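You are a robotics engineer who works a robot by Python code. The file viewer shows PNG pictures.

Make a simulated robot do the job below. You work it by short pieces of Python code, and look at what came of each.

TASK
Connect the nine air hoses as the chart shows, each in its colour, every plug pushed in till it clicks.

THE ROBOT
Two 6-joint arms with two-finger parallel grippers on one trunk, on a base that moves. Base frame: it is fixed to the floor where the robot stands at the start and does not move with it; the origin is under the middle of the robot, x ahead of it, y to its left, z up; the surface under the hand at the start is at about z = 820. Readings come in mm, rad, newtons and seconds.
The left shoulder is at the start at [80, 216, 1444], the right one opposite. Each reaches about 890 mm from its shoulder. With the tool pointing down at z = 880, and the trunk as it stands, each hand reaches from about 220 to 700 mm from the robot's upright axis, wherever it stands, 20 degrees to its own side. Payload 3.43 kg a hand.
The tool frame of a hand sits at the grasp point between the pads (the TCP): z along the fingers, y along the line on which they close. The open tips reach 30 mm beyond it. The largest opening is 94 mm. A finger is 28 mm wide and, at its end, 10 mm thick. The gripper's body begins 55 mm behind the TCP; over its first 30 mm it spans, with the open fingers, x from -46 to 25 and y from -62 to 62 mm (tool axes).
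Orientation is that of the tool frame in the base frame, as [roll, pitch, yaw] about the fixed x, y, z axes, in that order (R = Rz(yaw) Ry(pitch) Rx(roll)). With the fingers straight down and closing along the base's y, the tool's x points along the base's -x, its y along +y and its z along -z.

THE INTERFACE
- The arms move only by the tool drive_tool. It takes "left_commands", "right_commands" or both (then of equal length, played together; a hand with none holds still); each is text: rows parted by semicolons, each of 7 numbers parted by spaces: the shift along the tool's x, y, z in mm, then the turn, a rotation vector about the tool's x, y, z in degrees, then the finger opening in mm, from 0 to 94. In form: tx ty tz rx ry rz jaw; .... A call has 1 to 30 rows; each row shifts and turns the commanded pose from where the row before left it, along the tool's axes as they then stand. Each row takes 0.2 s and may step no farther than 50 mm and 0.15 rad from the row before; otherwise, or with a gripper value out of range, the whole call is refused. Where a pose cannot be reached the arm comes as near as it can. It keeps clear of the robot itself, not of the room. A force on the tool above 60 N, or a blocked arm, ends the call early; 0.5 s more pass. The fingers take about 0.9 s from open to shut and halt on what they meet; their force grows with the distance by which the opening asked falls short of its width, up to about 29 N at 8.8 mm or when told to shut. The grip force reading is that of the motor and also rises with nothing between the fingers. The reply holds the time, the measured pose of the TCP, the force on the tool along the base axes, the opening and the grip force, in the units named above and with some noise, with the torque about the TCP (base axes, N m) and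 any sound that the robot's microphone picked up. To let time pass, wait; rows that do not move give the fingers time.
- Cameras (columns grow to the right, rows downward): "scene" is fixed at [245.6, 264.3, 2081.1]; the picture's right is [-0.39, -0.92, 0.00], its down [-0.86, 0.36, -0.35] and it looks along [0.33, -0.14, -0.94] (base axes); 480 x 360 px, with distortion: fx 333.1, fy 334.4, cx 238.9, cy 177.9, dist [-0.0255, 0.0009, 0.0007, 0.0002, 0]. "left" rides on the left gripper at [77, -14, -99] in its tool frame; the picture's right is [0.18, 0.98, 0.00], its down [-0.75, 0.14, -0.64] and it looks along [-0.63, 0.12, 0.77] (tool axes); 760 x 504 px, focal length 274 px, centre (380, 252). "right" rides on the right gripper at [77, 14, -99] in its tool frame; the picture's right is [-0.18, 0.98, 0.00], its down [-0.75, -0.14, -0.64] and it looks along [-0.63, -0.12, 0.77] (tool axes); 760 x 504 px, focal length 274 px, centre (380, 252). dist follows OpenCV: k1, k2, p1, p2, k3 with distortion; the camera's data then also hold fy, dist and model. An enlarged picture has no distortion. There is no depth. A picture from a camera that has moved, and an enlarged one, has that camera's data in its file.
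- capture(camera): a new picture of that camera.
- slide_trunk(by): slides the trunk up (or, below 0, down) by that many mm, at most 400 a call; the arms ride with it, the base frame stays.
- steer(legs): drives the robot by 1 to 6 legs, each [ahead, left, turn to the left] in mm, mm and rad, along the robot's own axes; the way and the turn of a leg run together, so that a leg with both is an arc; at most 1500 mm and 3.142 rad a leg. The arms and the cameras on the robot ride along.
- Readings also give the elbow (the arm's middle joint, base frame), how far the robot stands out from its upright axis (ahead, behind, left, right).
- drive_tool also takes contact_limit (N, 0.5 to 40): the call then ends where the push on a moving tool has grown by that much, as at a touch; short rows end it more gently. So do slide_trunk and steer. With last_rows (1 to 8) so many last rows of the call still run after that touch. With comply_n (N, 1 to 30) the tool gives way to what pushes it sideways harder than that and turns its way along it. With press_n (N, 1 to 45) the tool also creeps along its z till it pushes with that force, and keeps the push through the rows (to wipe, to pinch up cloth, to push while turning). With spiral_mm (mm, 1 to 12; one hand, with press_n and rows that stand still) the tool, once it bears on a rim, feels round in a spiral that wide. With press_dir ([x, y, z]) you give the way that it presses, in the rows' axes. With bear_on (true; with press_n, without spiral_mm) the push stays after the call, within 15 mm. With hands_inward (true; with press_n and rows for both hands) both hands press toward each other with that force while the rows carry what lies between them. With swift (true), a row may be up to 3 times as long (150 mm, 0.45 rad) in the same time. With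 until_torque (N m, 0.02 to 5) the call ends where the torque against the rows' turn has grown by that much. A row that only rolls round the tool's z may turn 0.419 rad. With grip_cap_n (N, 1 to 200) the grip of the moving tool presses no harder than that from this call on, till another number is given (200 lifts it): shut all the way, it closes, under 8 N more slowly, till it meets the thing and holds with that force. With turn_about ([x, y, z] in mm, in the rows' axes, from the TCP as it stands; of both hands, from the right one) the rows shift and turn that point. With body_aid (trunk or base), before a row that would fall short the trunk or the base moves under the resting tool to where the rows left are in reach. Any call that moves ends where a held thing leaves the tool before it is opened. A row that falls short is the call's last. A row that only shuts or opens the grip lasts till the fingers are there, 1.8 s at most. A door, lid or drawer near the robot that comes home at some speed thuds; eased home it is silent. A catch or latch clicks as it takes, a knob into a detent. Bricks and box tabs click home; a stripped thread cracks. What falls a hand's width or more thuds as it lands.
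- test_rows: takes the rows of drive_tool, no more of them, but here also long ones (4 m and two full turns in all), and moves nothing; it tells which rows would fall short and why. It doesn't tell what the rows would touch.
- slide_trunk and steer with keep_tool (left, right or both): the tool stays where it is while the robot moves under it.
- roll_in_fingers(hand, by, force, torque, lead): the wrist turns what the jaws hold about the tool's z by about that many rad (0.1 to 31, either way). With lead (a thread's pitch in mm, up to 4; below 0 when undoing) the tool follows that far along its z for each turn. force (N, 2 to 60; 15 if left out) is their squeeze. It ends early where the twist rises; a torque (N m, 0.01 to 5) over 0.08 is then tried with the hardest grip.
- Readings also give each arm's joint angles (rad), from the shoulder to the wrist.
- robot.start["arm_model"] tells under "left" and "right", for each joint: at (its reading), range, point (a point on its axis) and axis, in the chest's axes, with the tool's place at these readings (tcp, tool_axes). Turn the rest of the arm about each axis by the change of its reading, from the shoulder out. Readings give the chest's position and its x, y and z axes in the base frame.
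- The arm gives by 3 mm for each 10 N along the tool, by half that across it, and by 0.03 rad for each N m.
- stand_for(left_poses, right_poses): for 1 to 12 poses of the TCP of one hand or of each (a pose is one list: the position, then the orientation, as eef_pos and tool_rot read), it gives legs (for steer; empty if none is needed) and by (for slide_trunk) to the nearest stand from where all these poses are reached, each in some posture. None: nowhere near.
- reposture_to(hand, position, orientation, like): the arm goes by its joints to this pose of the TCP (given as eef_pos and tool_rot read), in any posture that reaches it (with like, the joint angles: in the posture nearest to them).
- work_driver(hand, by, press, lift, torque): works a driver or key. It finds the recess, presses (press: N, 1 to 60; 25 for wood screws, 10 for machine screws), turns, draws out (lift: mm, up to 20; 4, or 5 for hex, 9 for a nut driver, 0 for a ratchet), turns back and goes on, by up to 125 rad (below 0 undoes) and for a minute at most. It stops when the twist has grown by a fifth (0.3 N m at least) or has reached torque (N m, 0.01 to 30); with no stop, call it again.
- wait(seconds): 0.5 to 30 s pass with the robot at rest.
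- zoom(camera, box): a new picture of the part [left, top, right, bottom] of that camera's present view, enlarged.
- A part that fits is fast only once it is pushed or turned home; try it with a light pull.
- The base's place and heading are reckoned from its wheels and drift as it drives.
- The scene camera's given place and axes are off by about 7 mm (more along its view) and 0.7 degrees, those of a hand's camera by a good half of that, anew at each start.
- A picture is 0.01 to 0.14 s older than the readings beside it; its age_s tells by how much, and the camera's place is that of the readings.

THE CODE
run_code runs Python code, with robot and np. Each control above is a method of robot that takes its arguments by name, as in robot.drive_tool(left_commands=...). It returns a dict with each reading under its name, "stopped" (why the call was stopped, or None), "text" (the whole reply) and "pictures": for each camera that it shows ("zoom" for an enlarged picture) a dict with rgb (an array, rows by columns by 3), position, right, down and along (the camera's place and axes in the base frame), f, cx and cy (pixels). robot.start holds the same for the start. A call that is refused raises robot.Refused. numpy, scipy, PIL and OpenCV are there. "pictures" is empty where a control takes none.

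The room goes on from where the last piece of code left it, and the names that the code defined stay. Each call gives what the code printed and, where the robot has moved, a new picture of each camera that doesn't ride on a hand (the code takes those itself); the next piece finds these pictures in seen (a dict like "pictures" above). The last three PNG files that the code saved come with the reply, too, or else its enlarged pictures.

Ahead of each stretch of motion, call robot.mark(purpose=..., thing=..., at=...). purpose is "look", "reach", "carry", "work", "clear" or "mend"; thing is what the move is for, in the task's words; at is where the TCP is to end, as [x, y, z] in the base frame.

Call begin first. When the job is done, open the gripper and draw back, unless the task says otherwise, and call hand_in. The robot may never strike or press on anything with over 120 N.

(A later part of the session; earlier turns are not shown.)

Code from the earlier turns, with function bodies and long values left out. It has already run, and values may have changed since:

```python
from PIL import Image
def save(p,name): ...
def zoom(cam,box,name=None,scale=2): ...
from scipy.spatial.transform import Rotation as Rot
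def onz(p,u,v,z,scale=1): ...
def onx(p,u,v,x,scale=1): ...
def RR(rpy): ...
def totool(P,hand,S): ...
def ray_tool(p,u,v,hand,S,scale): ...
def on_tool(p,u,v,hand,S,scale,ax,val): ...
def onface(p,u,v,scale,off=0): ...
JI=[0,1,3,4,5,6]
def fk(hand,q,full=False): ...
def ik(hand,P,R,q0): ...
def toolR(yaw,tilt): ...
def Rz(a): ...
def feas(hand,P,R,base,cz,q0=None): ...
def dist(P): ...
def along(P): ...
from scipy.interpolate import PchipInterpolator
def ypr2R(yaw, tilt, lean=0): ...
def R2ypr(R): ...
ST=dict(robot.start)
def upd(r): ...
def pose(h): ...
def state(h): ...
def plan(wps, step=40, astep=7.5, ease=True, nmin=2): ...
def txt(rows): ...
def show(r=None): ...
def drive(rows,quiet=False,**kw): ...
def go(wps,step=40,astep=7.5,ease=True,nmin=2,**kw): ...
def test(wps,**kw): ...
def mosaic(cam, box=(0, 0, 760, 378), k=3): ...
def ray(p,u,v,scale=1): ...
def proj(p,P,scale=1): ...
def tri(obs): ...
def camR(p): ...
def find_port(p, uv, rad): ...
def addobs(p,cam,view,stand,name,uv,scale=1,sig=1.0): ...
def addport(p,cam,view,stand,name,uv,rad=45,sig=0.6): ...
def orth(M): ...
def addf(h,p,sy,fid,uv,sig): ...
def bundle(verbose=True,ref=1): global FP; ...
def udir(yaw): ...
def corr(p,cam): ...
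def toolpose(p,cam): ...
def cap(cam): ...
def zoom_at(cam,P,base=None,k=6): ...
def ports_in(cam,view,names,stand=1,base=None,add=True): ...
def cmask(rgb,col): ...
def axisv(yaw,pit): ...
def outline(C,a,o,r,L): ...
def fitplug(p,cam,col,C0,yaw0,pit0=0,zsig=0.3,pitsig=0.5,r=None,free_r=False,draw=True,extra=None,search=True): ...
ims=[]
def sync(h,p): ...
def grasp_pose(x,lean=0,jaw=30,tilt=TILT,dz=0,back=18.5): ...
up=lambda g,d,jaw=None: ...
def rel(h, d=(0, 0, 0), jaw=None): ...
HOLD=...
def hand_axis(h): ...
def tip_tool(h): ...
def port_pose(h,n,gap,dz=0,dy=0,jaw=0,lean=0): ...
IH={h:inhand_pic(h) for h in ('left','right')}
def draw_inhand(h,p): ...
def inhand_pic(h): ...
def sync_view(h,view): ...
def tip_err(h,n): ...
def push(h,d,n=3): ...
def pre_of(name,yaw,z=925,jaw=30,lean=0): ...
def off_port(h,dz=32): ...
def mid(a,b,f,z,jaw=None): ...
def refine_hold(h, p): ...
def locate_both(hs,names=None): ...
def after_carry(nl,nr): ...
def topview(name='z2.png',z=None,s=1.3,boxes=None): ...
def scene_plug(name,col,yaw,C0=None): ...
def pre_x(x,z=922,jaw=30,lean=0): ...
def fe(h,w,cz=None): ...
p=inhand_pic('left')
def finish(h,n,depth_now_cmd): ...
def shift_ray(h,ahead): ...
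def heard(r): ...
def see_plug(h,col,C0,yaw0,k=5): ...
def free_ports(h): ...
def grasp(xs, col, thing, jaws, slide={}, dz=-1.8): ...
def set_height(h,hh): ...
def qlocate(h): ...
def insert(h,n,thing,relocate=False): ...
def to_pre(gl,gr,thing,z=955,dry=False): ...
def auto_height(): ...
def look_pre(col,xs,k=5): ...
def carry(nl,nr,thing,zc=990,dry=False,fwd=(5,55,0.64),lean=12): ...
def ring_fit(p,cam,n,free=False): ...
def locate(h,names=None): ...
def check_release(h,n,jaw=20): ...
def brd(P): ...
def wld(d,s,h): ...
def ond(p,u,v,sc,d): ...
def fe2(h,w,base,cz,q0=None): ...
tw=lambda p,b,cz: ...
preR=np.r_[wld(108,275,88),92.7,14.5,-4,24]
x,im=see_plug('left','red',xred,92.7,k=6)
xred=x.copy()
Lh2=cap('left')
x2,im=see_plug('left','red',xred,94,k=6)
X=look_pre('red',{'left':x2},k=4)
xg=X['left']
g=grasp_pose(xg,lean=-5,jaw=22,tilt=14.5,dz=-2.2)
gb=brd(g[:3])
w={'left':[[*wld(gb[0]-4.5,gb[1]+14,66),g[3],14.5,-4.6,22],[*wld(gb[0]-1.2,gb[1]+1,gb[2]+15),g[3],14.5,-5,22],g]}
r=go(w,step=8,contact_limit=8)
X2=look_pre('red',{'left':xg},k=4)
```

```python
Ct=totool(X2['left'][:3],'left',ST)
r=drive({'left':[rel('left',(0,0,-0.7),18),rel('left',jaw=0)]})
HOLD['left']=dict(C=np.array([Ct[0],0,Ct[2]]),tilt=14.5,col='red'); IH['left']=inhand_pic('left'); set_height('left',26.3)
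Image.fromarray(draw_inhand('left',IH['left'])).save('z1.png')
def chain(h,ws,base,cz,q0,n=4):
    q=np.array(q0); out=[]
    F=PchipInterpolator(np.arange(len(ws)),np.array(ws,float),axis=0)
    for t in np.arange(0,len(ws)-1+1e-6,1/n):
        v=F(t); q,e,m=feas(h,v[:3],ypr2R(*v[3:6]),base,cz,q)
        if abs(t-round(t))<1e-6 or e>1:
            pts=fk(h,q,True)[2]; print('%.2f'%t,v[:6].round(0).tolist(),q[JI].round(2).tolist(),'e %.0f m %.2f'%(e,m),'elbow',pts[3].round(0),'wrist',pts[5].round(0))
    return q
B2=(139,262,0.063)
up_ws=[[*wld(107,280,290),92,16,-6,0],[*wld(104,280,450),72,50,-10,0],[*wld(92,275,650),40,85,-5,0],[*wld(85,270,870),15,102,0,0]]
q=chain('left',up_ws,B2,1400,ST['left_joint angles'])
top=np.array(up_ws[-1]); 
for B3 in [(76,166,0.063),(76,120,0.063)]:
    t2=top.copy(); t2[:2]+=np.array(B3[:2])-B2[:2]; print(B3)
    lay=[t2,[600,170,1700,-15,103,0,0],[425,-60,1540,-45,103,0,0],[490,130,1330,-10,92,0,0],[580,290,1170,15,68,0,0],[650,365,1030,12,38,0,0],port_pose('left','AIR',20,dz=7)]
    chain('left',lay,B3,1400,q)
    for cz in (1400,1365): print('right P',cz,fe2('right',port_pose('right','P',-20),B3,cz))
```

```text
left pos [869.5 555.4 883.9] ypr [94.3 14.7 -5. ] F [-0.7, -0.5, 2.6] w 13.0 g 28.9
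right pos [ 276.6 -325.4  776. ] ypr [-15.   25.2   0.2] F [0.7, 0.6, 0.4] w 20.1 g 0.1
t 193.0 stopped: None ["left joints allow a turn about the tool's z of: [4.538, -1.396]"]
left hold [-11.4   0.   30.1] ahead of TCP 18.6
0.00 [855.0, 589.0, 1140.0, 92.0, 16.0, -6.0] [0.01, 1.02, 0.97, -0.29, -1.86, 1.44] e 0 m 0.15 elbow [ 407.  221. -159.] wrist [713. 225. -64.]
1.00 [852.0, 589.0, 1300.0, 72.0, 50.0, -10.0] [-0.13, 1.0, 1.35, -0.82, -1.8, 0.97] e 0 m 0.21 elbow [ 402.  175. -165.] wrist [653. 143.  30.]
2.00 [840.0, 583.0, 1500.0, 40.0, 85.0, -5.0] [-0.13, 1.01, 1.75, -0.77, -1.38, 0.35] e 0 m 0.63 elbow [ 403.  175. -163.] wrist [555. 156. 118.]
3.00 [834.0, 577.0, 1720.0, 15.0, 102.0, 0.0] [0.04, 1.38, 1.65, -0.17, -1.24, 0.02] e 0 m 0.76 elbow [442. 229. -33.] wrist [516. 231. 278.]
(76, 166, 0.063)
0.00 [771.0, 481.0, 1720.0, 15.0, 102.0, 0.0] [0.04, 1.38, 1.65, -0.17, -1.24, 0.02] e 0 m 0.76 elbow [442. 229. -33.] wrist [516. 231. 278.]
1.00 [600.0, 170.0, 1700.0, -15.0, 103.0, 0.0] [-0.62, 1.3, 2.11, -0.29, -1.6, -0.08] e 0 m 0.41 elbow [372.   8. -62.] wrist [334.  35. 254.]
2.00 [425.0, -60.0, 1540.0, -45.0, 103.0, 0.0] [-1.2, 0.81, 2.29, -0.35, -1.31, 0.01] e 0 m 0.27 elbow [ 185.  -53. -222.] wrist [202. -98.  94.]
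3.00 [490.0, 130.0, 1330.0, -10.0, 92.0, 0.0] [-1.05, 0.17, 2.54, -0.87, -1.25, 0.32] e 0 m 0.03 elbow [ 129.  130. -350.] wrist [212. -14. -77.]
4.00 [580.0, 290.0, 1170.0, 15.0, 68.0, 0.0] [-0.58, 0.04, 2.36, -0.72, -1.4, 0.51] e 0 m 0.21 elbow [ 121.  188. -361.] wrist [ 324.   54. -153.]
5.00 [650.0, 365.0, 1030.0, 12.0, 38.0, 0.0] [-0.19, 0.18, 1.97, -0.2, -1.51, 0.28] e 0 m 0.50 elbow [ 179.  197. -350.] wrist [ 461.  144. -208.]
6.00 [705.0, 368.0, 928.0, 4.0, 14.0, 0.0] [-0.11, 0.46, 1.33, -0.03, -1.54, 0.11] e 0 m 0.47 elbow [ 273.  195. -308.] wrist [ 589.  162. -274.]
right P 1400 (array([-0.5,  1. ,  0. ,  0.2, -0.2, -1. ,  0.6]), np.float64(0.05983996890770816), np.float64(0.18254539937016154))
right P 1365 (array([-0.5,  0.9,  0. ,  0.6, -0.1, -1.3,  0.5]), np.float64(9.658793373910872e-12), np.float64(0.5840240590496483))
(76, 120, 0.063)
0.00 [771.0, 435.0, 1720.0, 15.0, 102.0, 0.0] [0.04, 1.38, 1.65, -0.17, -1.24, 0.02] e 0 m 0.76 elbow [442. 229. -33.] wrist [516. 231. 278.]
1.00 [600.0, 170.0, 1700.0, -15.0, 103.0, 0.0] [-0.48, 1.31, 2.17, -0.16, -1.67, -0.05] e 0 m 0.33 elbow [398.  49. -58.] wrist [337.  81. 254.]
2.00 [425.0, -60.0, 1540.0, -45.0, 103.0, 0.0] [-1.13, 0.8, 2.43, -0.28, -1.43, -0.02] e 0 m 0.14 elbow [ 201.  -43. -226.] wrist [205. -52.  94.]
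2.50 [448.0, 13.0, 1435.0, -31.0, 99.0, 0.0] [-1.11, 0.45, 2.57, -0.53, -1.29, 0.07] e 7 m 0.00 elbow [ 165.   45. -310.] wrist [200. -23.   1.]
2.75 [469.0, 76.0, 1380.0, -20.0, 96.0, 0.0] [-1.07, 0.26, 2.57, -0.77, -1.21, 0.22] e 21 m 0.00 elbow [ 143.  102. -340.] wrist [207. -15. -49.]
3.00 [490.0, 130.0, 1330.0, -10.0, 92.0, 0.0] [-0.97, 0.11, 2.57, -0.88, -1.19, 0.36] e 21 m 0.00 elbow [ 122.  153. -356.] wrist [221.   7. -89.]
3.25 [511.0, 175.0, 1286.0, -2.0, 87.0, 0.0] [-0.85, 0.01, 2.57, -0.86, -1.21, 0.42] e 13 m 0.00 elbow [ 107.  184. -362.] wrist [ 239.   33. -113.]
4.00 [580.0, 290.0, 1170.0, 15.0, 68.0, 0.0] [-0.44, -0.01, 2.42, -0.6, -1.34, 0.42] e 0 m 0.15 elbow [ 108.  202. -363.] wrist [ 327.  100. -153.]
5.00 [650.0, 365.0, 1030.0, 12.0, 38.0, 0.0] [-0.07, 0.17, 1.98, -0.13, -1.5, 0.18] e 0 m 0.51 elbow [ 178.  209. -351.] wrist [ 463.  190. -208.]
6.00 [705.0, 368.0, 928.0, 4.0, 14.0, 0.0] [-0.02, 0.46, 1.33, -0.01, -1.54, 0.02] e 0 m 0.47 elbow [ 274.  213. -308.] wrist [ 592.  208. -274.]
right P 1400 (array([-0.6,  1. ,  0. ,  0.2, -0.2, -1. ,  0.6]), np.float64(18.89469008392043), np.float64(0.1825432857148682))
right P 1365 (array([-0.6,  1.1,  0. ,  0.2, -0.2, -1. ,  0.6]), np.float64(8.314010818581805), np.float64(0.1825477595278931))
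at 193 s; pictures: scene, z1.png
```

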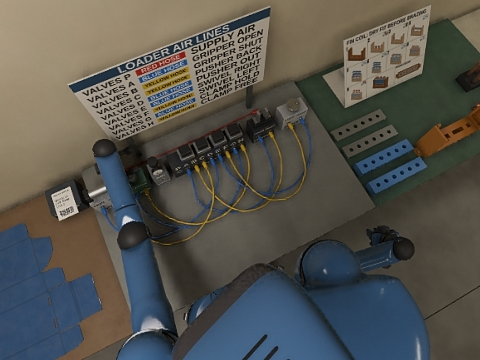

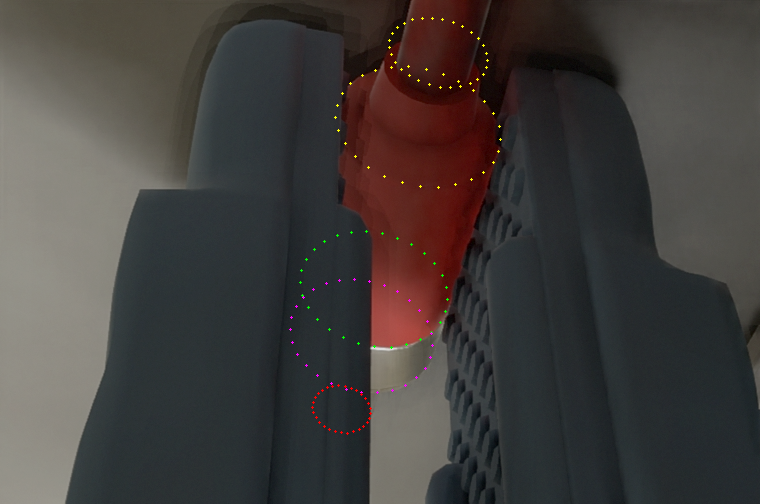

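```python
s=state('left'); sb=brd(s[:3])
w={'left':[[*wld(sb[0]-1,sb[1]+2,sb[2]+14),s[3],14.5,-5,0],[*wld(114,262,68),s[3],15,-5,0],[*wld(107,282,108),92,16,-6,0]]}
robot.mark(purpose='carry',thing='red hose out from behind the devices',at=[float(v) for v in wld(107,282,286)])
r=go(w,step=16)
r=upd(robot.slide_trunk(by=178)); show(r); print(ST['chest position'],brd(pose('left')[0]))
print(refine_hold('left',inhand_pic('left')))
zoom('scene',[50,50,290,230],'z2.png'); save(cap('left'),'l.png')
```

```text
left pos [857.4 590.7 957.7] ypr [91.8 16.  -5.8] F [0.7, 0.8, 0.4] w 13.0 g 29.0
right pos [ 276.9 -325.3  776.1] ypr [-15.   25.2   0.2] F [0.0, -1.1, 0.2] w 20.1 g 0.3
t 195.5 stopped: None ["left joints allow a turn about the tool's z of: [4.363, -1.571]"]
left pos [ 856.2  591.3 1133.4] ypr [91.8 16.  -5.8] F [0.4, -0.3, -0.3] w 13.0 g 28.7
right pos [ 276.6 -324.2  953.2] ypr [-15.   25.2   0.2] F [-0.2, -0.6, -0.7] w 20.1 g 0.1
t 198.3 stopped: None []
[138.5, 261.9, 1396.9] [108.6 282.5 282.9]
(-0.034521070248101804, 0.03836522688899381)
at 198 s; pictures: scene, z2.png, l.png
```

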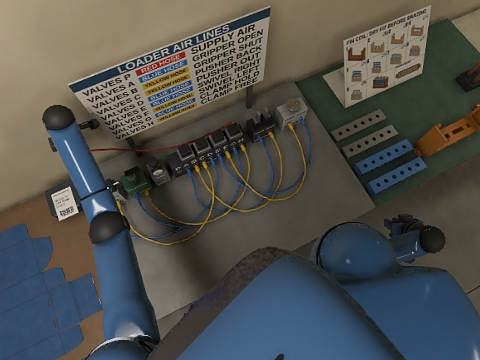

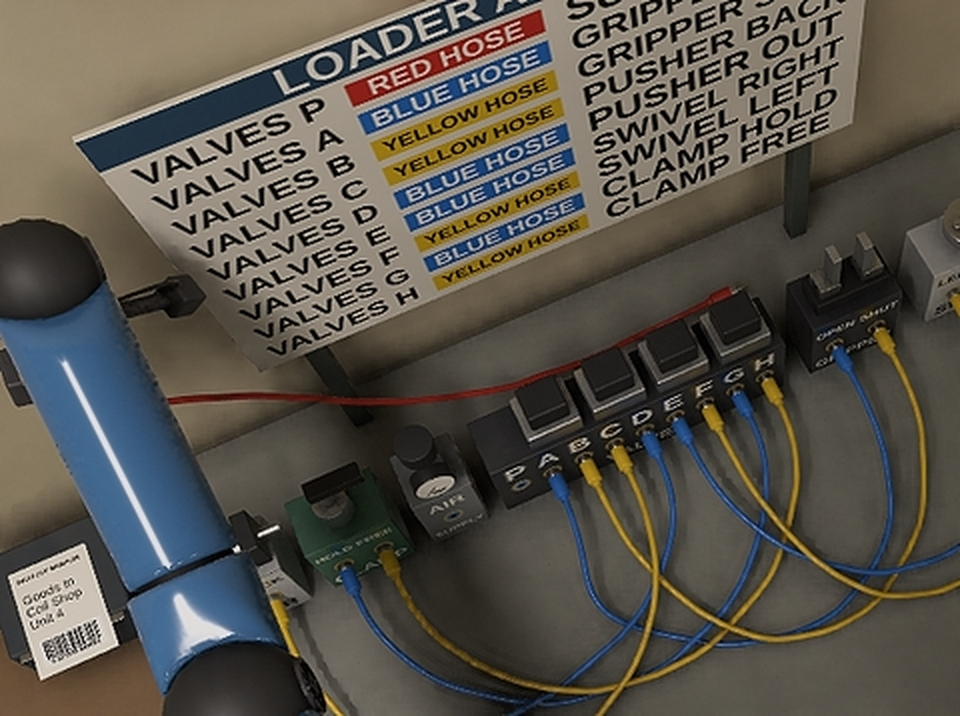

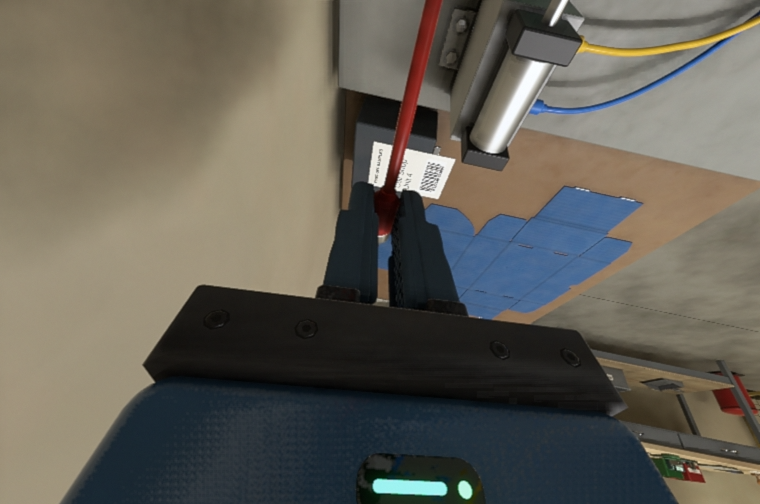

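```python
def pfp(Cw,yaw,tilt,lean=0,h='left'): return [*(np.array(Cw,float)-ypr2R(yaw,tilt,lean)@HOLD[h]['C']),yaw,tilt,lean,0]
ws=[pfp(wld(110,292,430),78,52,-8),pfp(wld(108,265,650),45,88,-3),pfp(wld(104,230,800),20,101,0),pfp(wld(100,225,895),10,104.5,0)]
print([brd(v[:3]).round(0).tolist() for v in ws])
chain('left',[list(state('left'))]+ws,B2,1397,ST['left_joint angles'])
rows,S=plan({'left':ws},step=30,astep=6.5); print(len(rows['left'])); print(robot.test_rows(left_commands=txt(rows['left'][:30]))['text'])
```

```text
[[100.0, 263.0, 439.0], [85.0, 245.0, 640.0], [78.0, 222.0, 783.0], [74.0, 222.0, 876.0]]
0.00 [856.0, 591.0, 1133.0, 92.0, 16.0, -6.0] [0.02, 1.02, 0.95, -0.28, -1.85, 1.44] e 0 m 0.16 elbow [ 408.  222. -157.] wrist [715. 228. -68.]
1.00 [849.0, 571.0, 1290.0, 78.0, 52.0, -8.0] [-0.17, 1.03, 1.24, -0.93, -1.84, 1.07] e 0 m 0.17 elbow [ 404.  159. -156.] wrist [668. 113.  18.]
2.00 [836.0, 552.0, 1490.0, 45.0, 88.0, -3.0] [-0.22, 0.98, 1.72, -0.97, -1.35, 0.41] e 0 m 0.66 elbow [ 394.  147. -171.] wrist [560. 110. 100.]
3.00 [830.0, 529.0, 1634.0, 20.0, 101.0, 0.0] [-0.11, 1.16, 1.81, -0.42, -1.23, 0.07] e 0 m 0.75 elbow [ 425.  176. -110.] wrist [513. 166. 198.]
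4.00 [826.0, 529.0, 1727.0, 10.0, 104.0, 0.0] [-0.03, 1.37, 1.69, -0.15, -1.24, 0.01] e 0 m 0.77 elbow [442. 203. -35.] wrist [505. 201. 279.]
22
every row is in reach
at 198 s; pictures: scene
```

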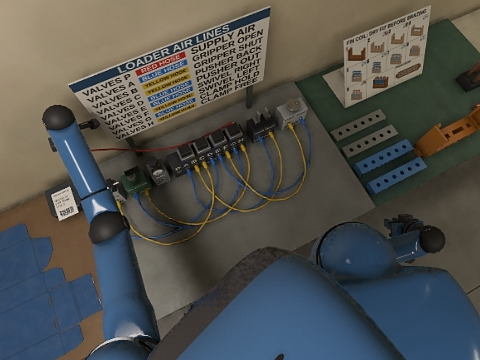

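```python
robot.mark(purpose='carry',thing='red hose out from behind the devices',at=[float(v) for v in ws[-1][:3]])
r=drive(rows)
print(refine_hold('left',inhand_pic('left')))
zoom('scene',[0,0,280,210],'z2.png'); save(cap('left'),'l.png')
```

```text
left pos [ 824.9  528.3 1728.6] ypr [  9.8 104.7  -0.3] F [1.9, 0.7, 0.4] w 13.0 g 28.6
right pos [ 276.6 -324.4  953.7] ypr [-15.   25.2   0.2] F [0.5, 0.5, -0.6] w 20.1 g 0.1
t 203.4 stopped: None ["left joints allow a turn about the tool's z of: [2.967, -2.967]"]
(0.11372314484962415, 0.03862706347261528)
at 206 s; pictures: scene, z2.png, l.png
```

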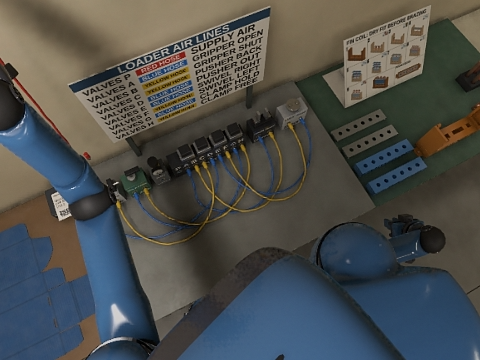

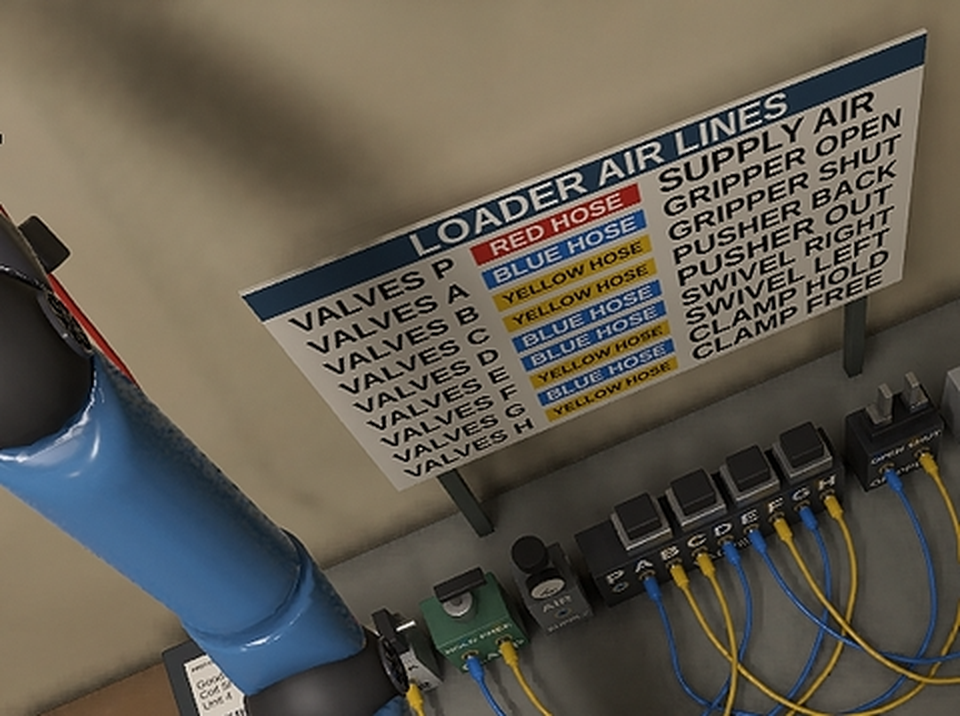

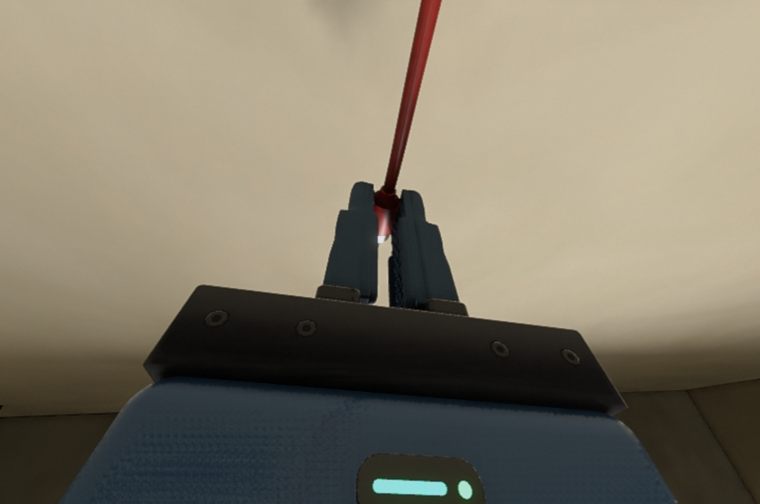

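```python
robot.mark(purpose='carry',thing='red hose to the front of the bench',at=[765,438,1728])
r=upd(robot.steer(legs=[[-67,-86,0]])); show(r); print(ST['robot x, y, heading'],ST['chest position'])
B3=tuple(ST['robot x, y, heading'])
lay=[pfp([640,200,1740],-15,104.5),pfp([480,-40,1640],-42,104.5),pfp([465,-62,1545],-45,104.5)]
chain('left',[list(state('left'))]+lay,B3,1397,ST['left_joint angles'])
rows,S=plan({'left':lay},step=30,astep=6.5); print(len(rows['left'])); print(robot.test_rows(left_commands=txt(rows['left'][:30]))['text'])
zoom('scene',[0,0,280,210],'z2.png')
```

```text
left pos [ 761.6  438.3 1729.6] ypr [ 10.1 104.8  -0.2] F [-0.2, -0.2, -0.6] w 13.0 g 28.9
right pos [ 213.3 -413.4  954.1] ypr [-14.9  25.2   0.2] F [1.1, 0.4, 0.2] w 20.1 g 0.1
t 208.0 stopped: None []
[74.3, 170.4, 0.059] [75.5, 172.3, 1396.8]
0.00 [762.0, 438.0, 1730.0, 10.0, 105.0, -0.0] [-0.03, 1.38, 1.68, -0.15, -1.23, 0.02] e 0 m 0.77 elbow [442. 205. -33.] wrist [505. 203. 280.]
1.00 [615.0, 207.0, 1721.0, -15.0, 104.0, 0.0] [-0.5, 1.35, 2.06, -0.17, -1.59, -0.05] e 0 m 0.42 elbow [398.  43. -43.] wrist [353.  67. 273.]
2.00 [460.0, -22.0, 1621.0, -42.0, 104.0, 0.0] [-1.08, 1.05, 2.22, -0.28, -1.44, -0.04] e 0 m 0.35 elbow [ 237.  -78. -147.] wrist [235. -74. 173.]
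3.00 [446.0, -43.0, 1526.0, -45.0, 104.0, 0.0] [-1.12, 0.76, 2.31, -0.28, -1.25, 0.02] e 0 m 0.26 elbow [ 201.  -34. -236.] wrist [227. -87.  78.]
24
left hand would fall short: row 17, 18, 19, 20, 21, 22, 23, 24 (row 17: the arm would meet the robot's body; short by 26.0 mm and 0.035 rad; no clear posture reaches the last pose from here; it does with the base -100.0 mm ahead and 0.0 to the left; it does with the tool turned by [0.052, -0.052, -0.262] rad about the base axes; with body_aid the robot looks for a place from which the rows are in reach)
at 209 s; pictures: scene, z2.png
```

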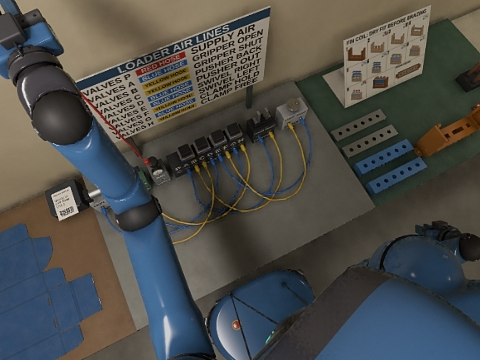

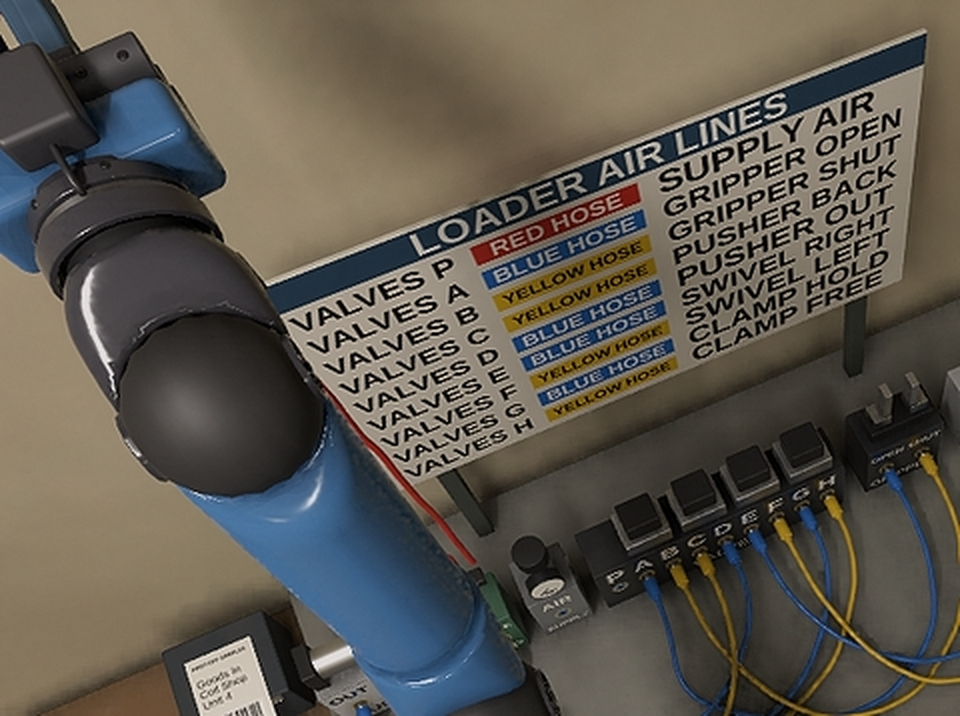

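```python
def longrows(h,ws,n=5):
    W=np.vstack([state(h)]+[np.array(w,float) for w in ws]); F=PchipInterpolator(np.arange(len(W)),W,axis=0); P,R=pose(h); rows=[]
    for t in np.linspace(0,len(ws),min(30,n*len(ws))+1)[1:]:
        v=F(t); R2=ypr2R(*v[3:6]); rows.append(np.r_[R.T@(v[:3]-P),Rot.from_matrix(R.T@R2).as_rotvec(degrees=True),v[6]]); P,R=v[:3],R2
    return rows
pA=port_pose('left','AIR',20,dz=7)
cands={'a':[pfp([650,220,1740],-15,104.5),pfp([475,-10,1550],-55,104.5),pfp([530,150,1350],-30,95),pfp([610,295,1170],0,68),pfp([680,365,1020],6,36),pA],
'b':[pfp([650,240,1740],-15,104.5),pfp([470,40,1550],-55,104.5),pfp([540,180,1350],-28,95),pfp([615,305,1170],0,68),pfp([680,365,1020],6,36),pA],
'c':[pfp([650,220,1740],-15,104.5),pfp([480,-50,1550],-62,104.5),pfp([535,130,1350],-38,95),pfp([610,285,1170],-3,68),pfp([680,365,1020],6,36),pA],
'd':[pfp([650,220,1740],-15,104.5),pfp([460,-20,1550],-65,104.5),pfp([520,150,1350],-42,95),pfp([605,295,1170],-5,68),pfp([680,365,1020],6,36),pA]}
for k,ws in cands.items():
    print(k,robot.test_rows(left_commands=txt(longrows('left',ws)))['text'][:260]); chain('left',[list(state('left'))]+ws,B3,1397,ST['left_joint angles'],n=2)
```

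```text
a left hand would fall short: row 13, 14, 15, 16, 17, 18, 19, 20, 21, 22, 23, 24, 25 (row 13: joint 3 at its end (1 is at the shoulder); short by 44.0 mm and 0.087 rad; another posture of the arm reaches the last pose; with body_aid the robot looks for a place f
0.00 [762.0, 438.0, 1730.0, 10.0, 105.0, -0.0] [-0.03, 1.38, 1.68, -0.15, -1.23, 0.02] e 0 m 0.77 elbow [442. 205. -33.] wrist [505. 203. 280.]
1.00 [625.0, 227.0, 1721.0, -15.0, 104.0, 0.0] [-0.43, 1.35, 2.06, -0.1, -1.59, -0.03] e 0 m 0.42 elbow [409.  66. -43.] wrist [364.  86. 273.]
2.00 [460.0, 12.0, 1531.0, -55.0, 104.0, 0.0] [-0.87, 0.76, 2.43, 0.15, -1.37, 0.01] e 0 m 0.14 elbow [ 258.    4. -236.] wrist [272. -12.  83.]
2.50 [475.0, 70.0, 1432.0, -46.0, 102.0, 0.0] [-0.79, 0.42, 2.57, 0.07, -1.21, -0.01] e 5 m 0.00 elbow [ 208.   86. -315.] wrist [267.  25.  -7.]
3.00 [505.0, 165.0, 1336.0, -30.0, 95.0, 0.0] [-0.65, 0.06, 2.57, -0.1, -0.91, 0.05] e 27 m 0.00 elbow [ 127.  179. -359.] wrist [ 277.   65. -100.]
3.50 [539.0, 236.0, 1249.0, -13.0, 83.0, 0.0] [-0.57, -0.06, 2.57, -0.34, -1.06, 0.2] e 8 m 0.00 elbow [  92.  208. -364.] wrist [ 277.   90. -130.]
4.00 [578.0, 295.0, 1171.0, 0.0, 68.0, 0.0] [-0.43, -0.03, 2.45, -0.36, -1.28, 0.25] e 0 m 0.12 elbow [ 104.  205. -363.] wrist [ 320.  106. -149.]
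5.00 [653.0, 362.0, 1038.0, 6.0, 36.0, 0.0] [-0.16, 0.21, 1.97, -0.12, -1.57, 0.17] e 0 m 0.44 elbow [ 192.  197. -346.] wrist [ 469.  152. -193.]
6.00 [705.0, 368.0, 928.0, 4.0, 14.0, 0.0] [-0.11, 0.47, 1.33, -0.03, -1.55, 0.12] e 0 m 0.46 elbow [ 274.  194. -307.] wrist [ 590.  160. -271.]
b left hand would fall short: row 11, 12, 13, 14, 15, 16, 17, 18, 19, 20, 21, 22, 23, 24, 25, 26, 27, 28, 29, 30 (row 11: joint 3 at its end (1 is at the shoulder); short by 30.0 mm and 0.017 rad; another posture of the arm reaches the last pose; with body_aid t
0.00 [762.0, 438.0, 1730.0, 10.0, 105.0, -0.0] [-0.03, 1.38, 1.68, -0.15, -1.23, 0.02] e 0 m 0.77 elbow [442. 205. -33.] wrist [505. 203. 280.]
1.00 [625.0, 247.0, 1721.0, -15.0, 104.0, 0.0] [-0.37, 1.35, 2.08, -0.04, -1.61, -0.01] e 0 m 0.40 elbow [418.  87. -42.] wrist [365. 106. 273.]
2.00 [455.0, 62.0, 1531.0, -55.0, 104.0, 0.0] [-0.75, 0.76, 2.55, 0.26, -1.48, 0.04] e 0 m 0.02 elbow [ 282.   26. -236.] wrist [269.  38.  83.]
2.50 [477.0, 112.0, 1432.0, -45.0, 102.0, 0.0] [-0.65, 0.39, 2.57, 0.24, -1.15, -0.05] e 29 m 0.00 elbow [ 217.  112. -321.] wrist [293.  55. -16.]
3.00 [514.0, 194.0, 1336.0, -28.0, 95.0, 0.0] [-0.54, 0.04, 2.57, 0.01, -0.87, -0.01] e 32 m 0.00 elbow [ 124.  189. -360.] wrist [ 290.   89. -106.]
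3.50 [548.0, 255.0, 1249.0, -12.0, 83.0, 0.0] [-0.49, -0.06, 2.57, -0.27, -1.06, 0.16] e 7 m 0.00 elbow [  93.  209. -364.] wrist [ 286.  106. -130.]
4.00 [583.0, 305.0, 1171.0, 0.0, 68.0, 0.0] [-0.39, -0.03, 2.44, -0.32, -1.27, 0.23] e 0 m 0.12 elbow [ 105.  205. -363.] wrist [ 326.  116. -149.]
5.00 [653.0, 362.0, 1038.0, 6.0, 36.0, 0.0] [-0.16, 0.21, 1.97, -0.12, -1.57, 0.17] e 0 m 0.44 elbow [ 192.  197. -346.] wrist [ 469.  152. -193.]
6.00 [705.0, 368.0, 928.0, 4.0, 14.0, 0.0] [-0.11, 0.47, 1.33, -0.03, -1.55, 0.12] e 0 m 0.46 elbow [ 274.  194. -307.] wrist [ 590.  160. -271.]
c left hand would fall short: row 14, 15, 16, 17, 18, 19, 20, 21 (row 14: joint 3 at its end (1 is at the shoulder); short by 30.0 mm and 0.052 rad; another posture of the arm reaches the last pose; with body_aid the robot looks for a place from which the rows a
0.00 [762.0, 438.0, 1730.0, 10.0, 105.0, -0.0] [-0.03, 1.38, 1.68, -0.15, -1.23, 0.02] e 0 m 0.77 elbow [442. 205. -33.] wrist [505. 203. 280.]
1.00 [625.0, 227.0, 1721.0, -15.0, 104.0, 0.0] [-0.43, 1.35, 2.06, -0.1, -1.59, -0.03] e 0 m 0.42 elbow [409.  66. -43.] wrist [364.  86. 273.]
2.00 [468.0, -27.0, 1531.0, -62.0, 104.0, 0.0] [-0.86, 0.78, 2.3, 0.28, -1.26, -0.02] e 0 m 0.26 elbow [ 262.    2. -232.] wrist [298. -40.  83.]
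3.00 [512.0, 148.0, 1336.0, -38.0, 95.0, 0.0] [-0.56, 0.11, 2.57, 0.21, -1.0, -0.09] e 13 m 0.00 elbow [ 145.  175. -356.] wrist [294.  82. -88.]
3.50 [543.0, 224.0, 1249.0, -19.0, 83.0, 0.0] [-0.51, -0.05, 2.57, -0.14, -1.06, 0.08] e 4 m 0.00 elbow [  97.  206. -364.] wrist [ 285.  101. -127.]
4.00 [578.0, 287.0, 1171.0, -3.0, 68.0, 0.0] [-0.42, -0.03, 2.45, -0.3, -1.26, 0.21] e 0 m 0.12 elbow [ 104.  205. -363.] wrist [ 321.  108. -149.]
5.00 [653.0, 362.0, 1038.0, 6.0, 36.0, 0.0] [-0.16, 0.21, 1.97, -0.12, -1.57, 0.17] e 0 m 0.44 elbow [ 192.  197. -346.] wrist [ 469.  152. -193.]
6.00 [705.0, 368.0, 928.0, 4.0, 14.0, 0.0] [-0.11, 0.47, 1.33, -0.03, -1.55, 0.12] e 0 m 0.46 elbow [ 274.  194. -307.] wrist [ 590.  160. -271.]
d left hand would fall short: row 13, 14, 15, 16, 17, 18, 19, 20, 21, 22, 23, 24, 25 (row 13: joint 3 at its end (1 is at the shoulder); short by 40.0 mm and 0.07 rad; another posture of the arm reaches the last pose; with body_aid the robot looks for a place fr
0.00 [762.0, 438.0, 1730.0, 10.0, 105.0, -0.0] [-0.03, 1.38, 1.68, -0.15, -1.23, 0.02] e 0 m 0.77 elbow [442. 205. -33.] wrist [505. 203. 280.]
1.00 [625.0, 227.0, 1721.0, -15.0, 104.0, 0.0] [-0.43, 1.35, 2.06, -0.1, -1.59, -0.03] e 0 m 0.42 elbow [409.  66. -43.] wrist [364.  86. 273.]
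2.00 [449.0, 4.0, 1531.0, -65.0, 104.0, 0.0] [-0.8, 0.77, 2.41, 0.39, -1.35, 0.01] e 0 m 0.16 elbow [ 272.   16. -235.] wrist [291.  -4.  83.]
2.50 [466.0, 69.0, 1432.0, -57.0, 102.0, 0.0] [-0.67, 0.42, 2.57, 0.4, -1.23, -0.06] e 2 m 0.00 elbow [ 223.  102. -315.] wrist [289.  49.  -6.]
3.00 [498.0, 169.0, 1336.0, -42.0, 95.0, 0.0] [-0.41, 0.07, 2.57, 0.52, -0.97, -0.25] e 27 m 0.00 elbow [ 136.  191. -359.] wrist [307. 116. -99.]
3.50 [533.0, 241.0, 1249.0, -22.0, 83.0, 0.0] [-0.4, -0.1, 2.57, 0.06, -0.98, -0.04] e 17 m 0.00 elbow [  81.  215. -364.] wrist [ 290.  127. -139.]
4.00 [573.0, 298.0, 1171.0, -5.0, 68.0, 0.0] [-0.36, -0.06, 2.48, -0.21, -1.25, 0.15] e 0 m 0.09 elbow [  95.  210. -364.] wrist [ 317.  125. -149.]
5.00 [653.0, 362.0, 1038.0, 6.0, 36.0, 0.0] [-0.16, 0.21, 1.97, -0.12, -1.57, 0.17] e 0 m 0.44 elbow [ 192.  197. -346.] wrist [ 469.  152. -193.]
6.00 [705.0, 368.0, 928.0, 4.0, 14.0, 0.0] [-0.11, 0.47, 1.33, -0.03, -1.55, 0.12] e 0 m 0.46 elbow [ 274.  194. -307.] wrist [ 590.  160. -271.]
at 215 s; pictures: scene
```

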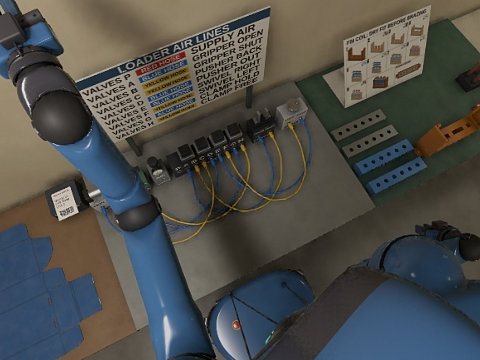

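```python
T0=pfp([462,-85,1545],-66,104.5)
layw=[pfp([545,95,1355],-40,96),pfp([622,262,1175],-6,70),pfp([680,360,1020],5,37),pA]
ws=[pfp([640,200,1740],-20,104.5),T0]+layw
txt_=robot.test_rows(left_commands=txt(longrows('left',ws)))['text']; print(txt_[:400]); chain('left',[list(state('left'))]+ws,B3,1397,ST['left_joint angles'],n=2)
def smooth(h,ws,N):
    W=np.vstack([state(h)]+[np.array(w,float) for w in ws]); c=np.r_[0,np.cumsum(np.linalg.norm(np.diff(W[:,:3],axis=0),axis=1))]; F=PchipInterpolator(c,W,axis=0)
    u=np.arange(1,N+1)/N; s=(u-np.sin(2*np.pi*u)/(2*np.pi))*0.6+0.4*(3*u**2-2*u**3); P,R=pose(h); rows=[]
    for v in F(s*c[-1]):
        R2=ypr2R(*v[3:6]); rows.append(np.r_[R.T@(v[:3]-P),Rot.from_matrix(R.T@R2).as_rotvec(degrees=True),v[6]]); P,R=v[:3],R2
    print('max step',np.max([np.linalg.norm(r[:3]) for r in rows]).round(1),np.max([np.linalg.norm(r[3:6]) for r in rows]).round(1)); return rows
hover=up(T0,45)
rows=smooth('left',[pfp([650,215,1735],-20,104.5),pfp([510,-10,1660],-54,104.5),hover],27)
print(robot.test_rows(left_commands=txt(rows))['text'][:300])
```

```text
every row is in reach
0.00 [762.0, 438.0, 1730.0, 10.0, 105.0, -0.0] [-0.03, 1.38, 1.68, -0.15, -1.23, 0.02] e 0 m 0.77 elbow [442. 205. -33.] wrist [505. 203. 280.]
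1.00 [615.0, 209.0, 1721.0, -20.0, 104.0, 0.0] [-0.43, 1.35, 2.07, -0.03, -1.6, -0.01] e 0 m 0.41 elbow [408.  63. -42.] wrist [360.  85. 273.]
2.00 [451.0, -61.0, 1526.0, -66.0, 104.0, 0.0] [-0.93, 0.77, 2.25, 0.3, -1.2, -0.04] e 0 m 0.32 elbow [ 248.   -8. -233.] wrist [293. -67.  78.]
3.00 [523.0, 113.0, 1341.0, -40.0, 96.0, 0.0] [-0.63, 0.18, 2.53, 0.14, -1.03, -0.06] e 0 m 0.04 elbow [ 161.  156. -350.] wrist [296.  57. -78.]
4.00 [590.0, 265.0, 1175.0, -6.0, 70.0, 0.0] [-0.45, -0.0, 2.4, -0.28, -1.21, 0.2] e 0 m 0.16 elbow [ 113.  200. -362.] wrist [ 330.   96. -152.]
5.00 [653.0, 358.0, 1037.0, 5.0, 37.0, 0.0] [-0.17, 0.2, 1.98, -0.12, -1.54, 0.16] e 0 m 0.46 elbow [ 188.  197. -347.] wrist [ 465.  149. -196.]
6.00 [705.0, 368.0, 928.0, 4.0, 14.0, 0.0] [-0.11, 0.47, 1.33, -0.03, -1.55, 0.12] e 0 m 0.46 elbow [ 274.  194. -307.] wrist [ 590.  160. -271.]
max step 42.3 5.6
every row is in reach
at 218 s; pictures: scene
```

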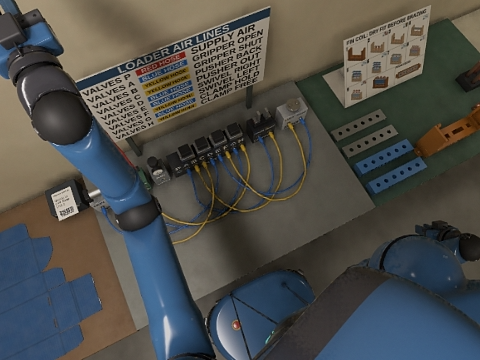

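```python
robot.mark(purpose='carry',thing='red hose to the front of the bench',at=[float(v) for v in hover[:3]])
r=drive(rows)
ims=[]
for i in range(6):
    p=zoom('scene',[240,130,440,280]); ims.append(np.asarray(p['rgb']))
Image.fromarray(np.vstack([np.hstack(ims[:3]),np.hstack(ims[3:])])).save('z1.png'); print(proj(corr(p,'scene'),[462,-85,915]))
```

```text
Traceback (most recent call last):
  File "code89", line 3, in <module>
    r=drive(rows)
  File "code11", line 51, in drive
    n=len(next(iter(rows.values())))
                    ^^^^^^^^^^^
AttributeError: 'list' object has no attribute 'values'
at 218 s; pictures: none, as the robot has not moved
```

```python
robot.mark(purpose='carry',thing='red hose to the front of the bench',at=[float(v) for v in hover[:3]])
r=drive({'left':rows})
ims=[]
for i in range(6):
    p=zoom('scene',[240,130,440,280]); ims.append(np.asarray(p['rgb']))
Image.fromarray(np.vstack([np.hstack(ims[:3]),np.hstack(ims[3:])])).save('z1.png'); print(proj(corr(p,'scene'),[462,-85,915]))
```

```text
left pos [ 451.9  -60.5 1572.5] ypr [-65.9 104.5   0. ] F [-0.5, 0.8, -0.5] w 13.0 g 29.7
right pos [ 215.2 -414.   954.5] ypr [-15.   25.2   0.2] F [-0.8, 0.5, 0.9] w 20.1 g 0.0
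t 224.1 stopped: None ["left joints allow a turn about the tool's z of: [2.967, -2.967]"]
[156.8 177.5]
at 226 s; pictures: scene, z1.png
```

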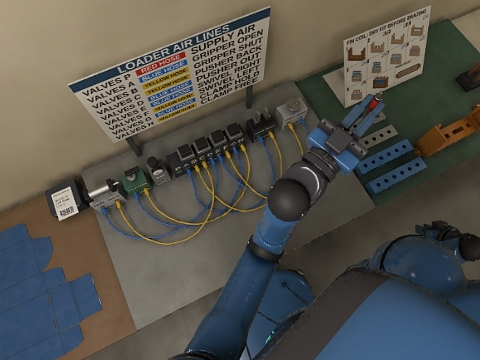

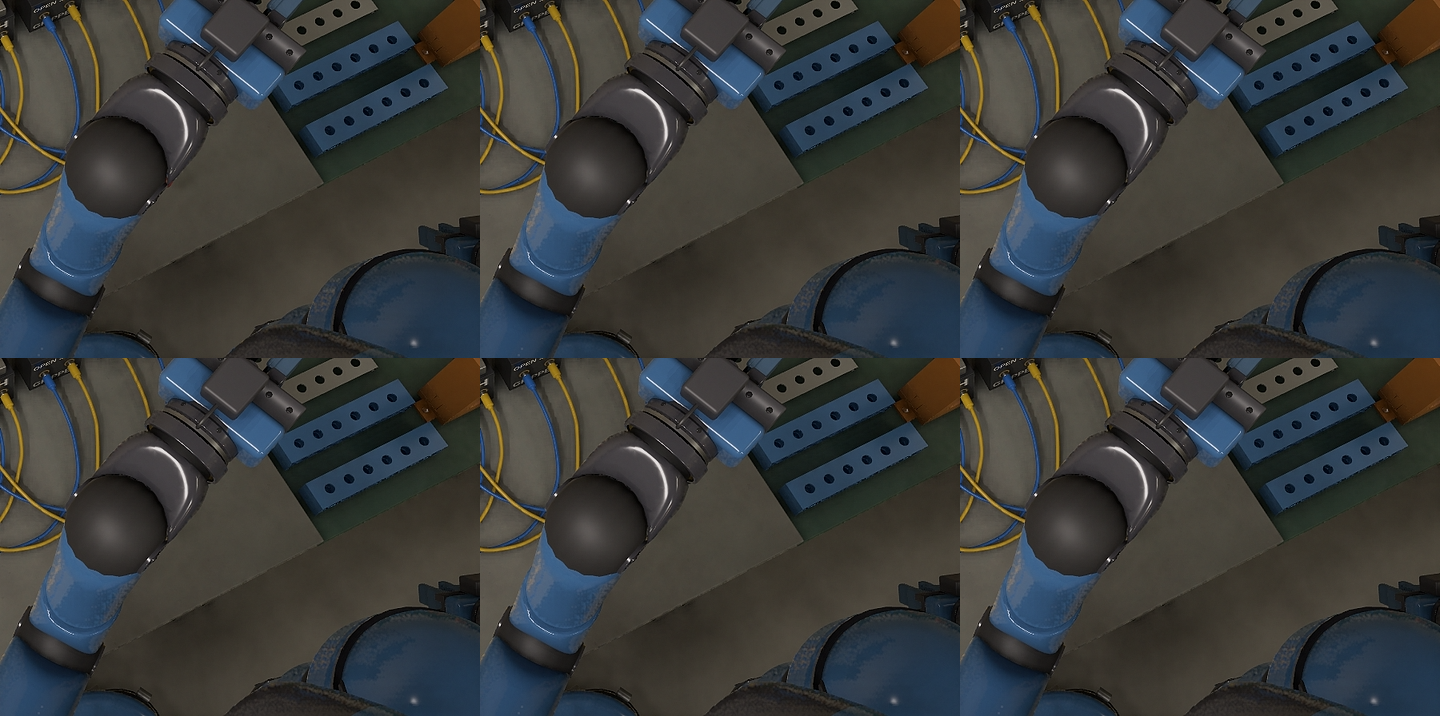

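```python
ws=[pfp([468,-70,1535],-64,104.5),pfp([500,8,1452],-53,101),pfp([547,100,1355],-40,96),pfp([622,262,1175],-6,70),pfp([678,358,1025],5,37),port_pose('left','AIR',22,dz=9)]
rows,S=plan({'left':ws},step=34,astep=7); print(len(rows['left']),robot.test_rows(left_commands=txt(rows['left'][:30]))['text'][:300])
assert len(rows['left'])<=30
robot.mark(purpose='carry',thing='red hose to supply AIR',at=[float(v) for v in ws[-1][:3]])
r=drive(rows)
CURSTAND=2
tv=topview(); p=inhand_pic('left'); print(refine_hold('left',p))
Image.fromarray(np.hstack([draw_inhand('left',p),cap('left')['rgb']])).save('z1.png')
```

```text
26 every row is in reach
left pos [703.5 365.8 927.7] ypr [ 3.8 14.4 -0.2] F [-0.2, -0.3, -1.1] w 13.0 g 29.1
right pos [ 215.2 -413.9  954.5] ypr [-15.   25.2   0.2] F [-0.1, 0.2, 0.3] w 20.1 g 0.1
t 231.8 stopped: None ["left joints allow a turn about the tool's z of: [3.142, -2.793]"]
(-0.1777917913473845, 0.07071120124365061)
at 232 s; pictures: scene, z2.png, z1.png
```

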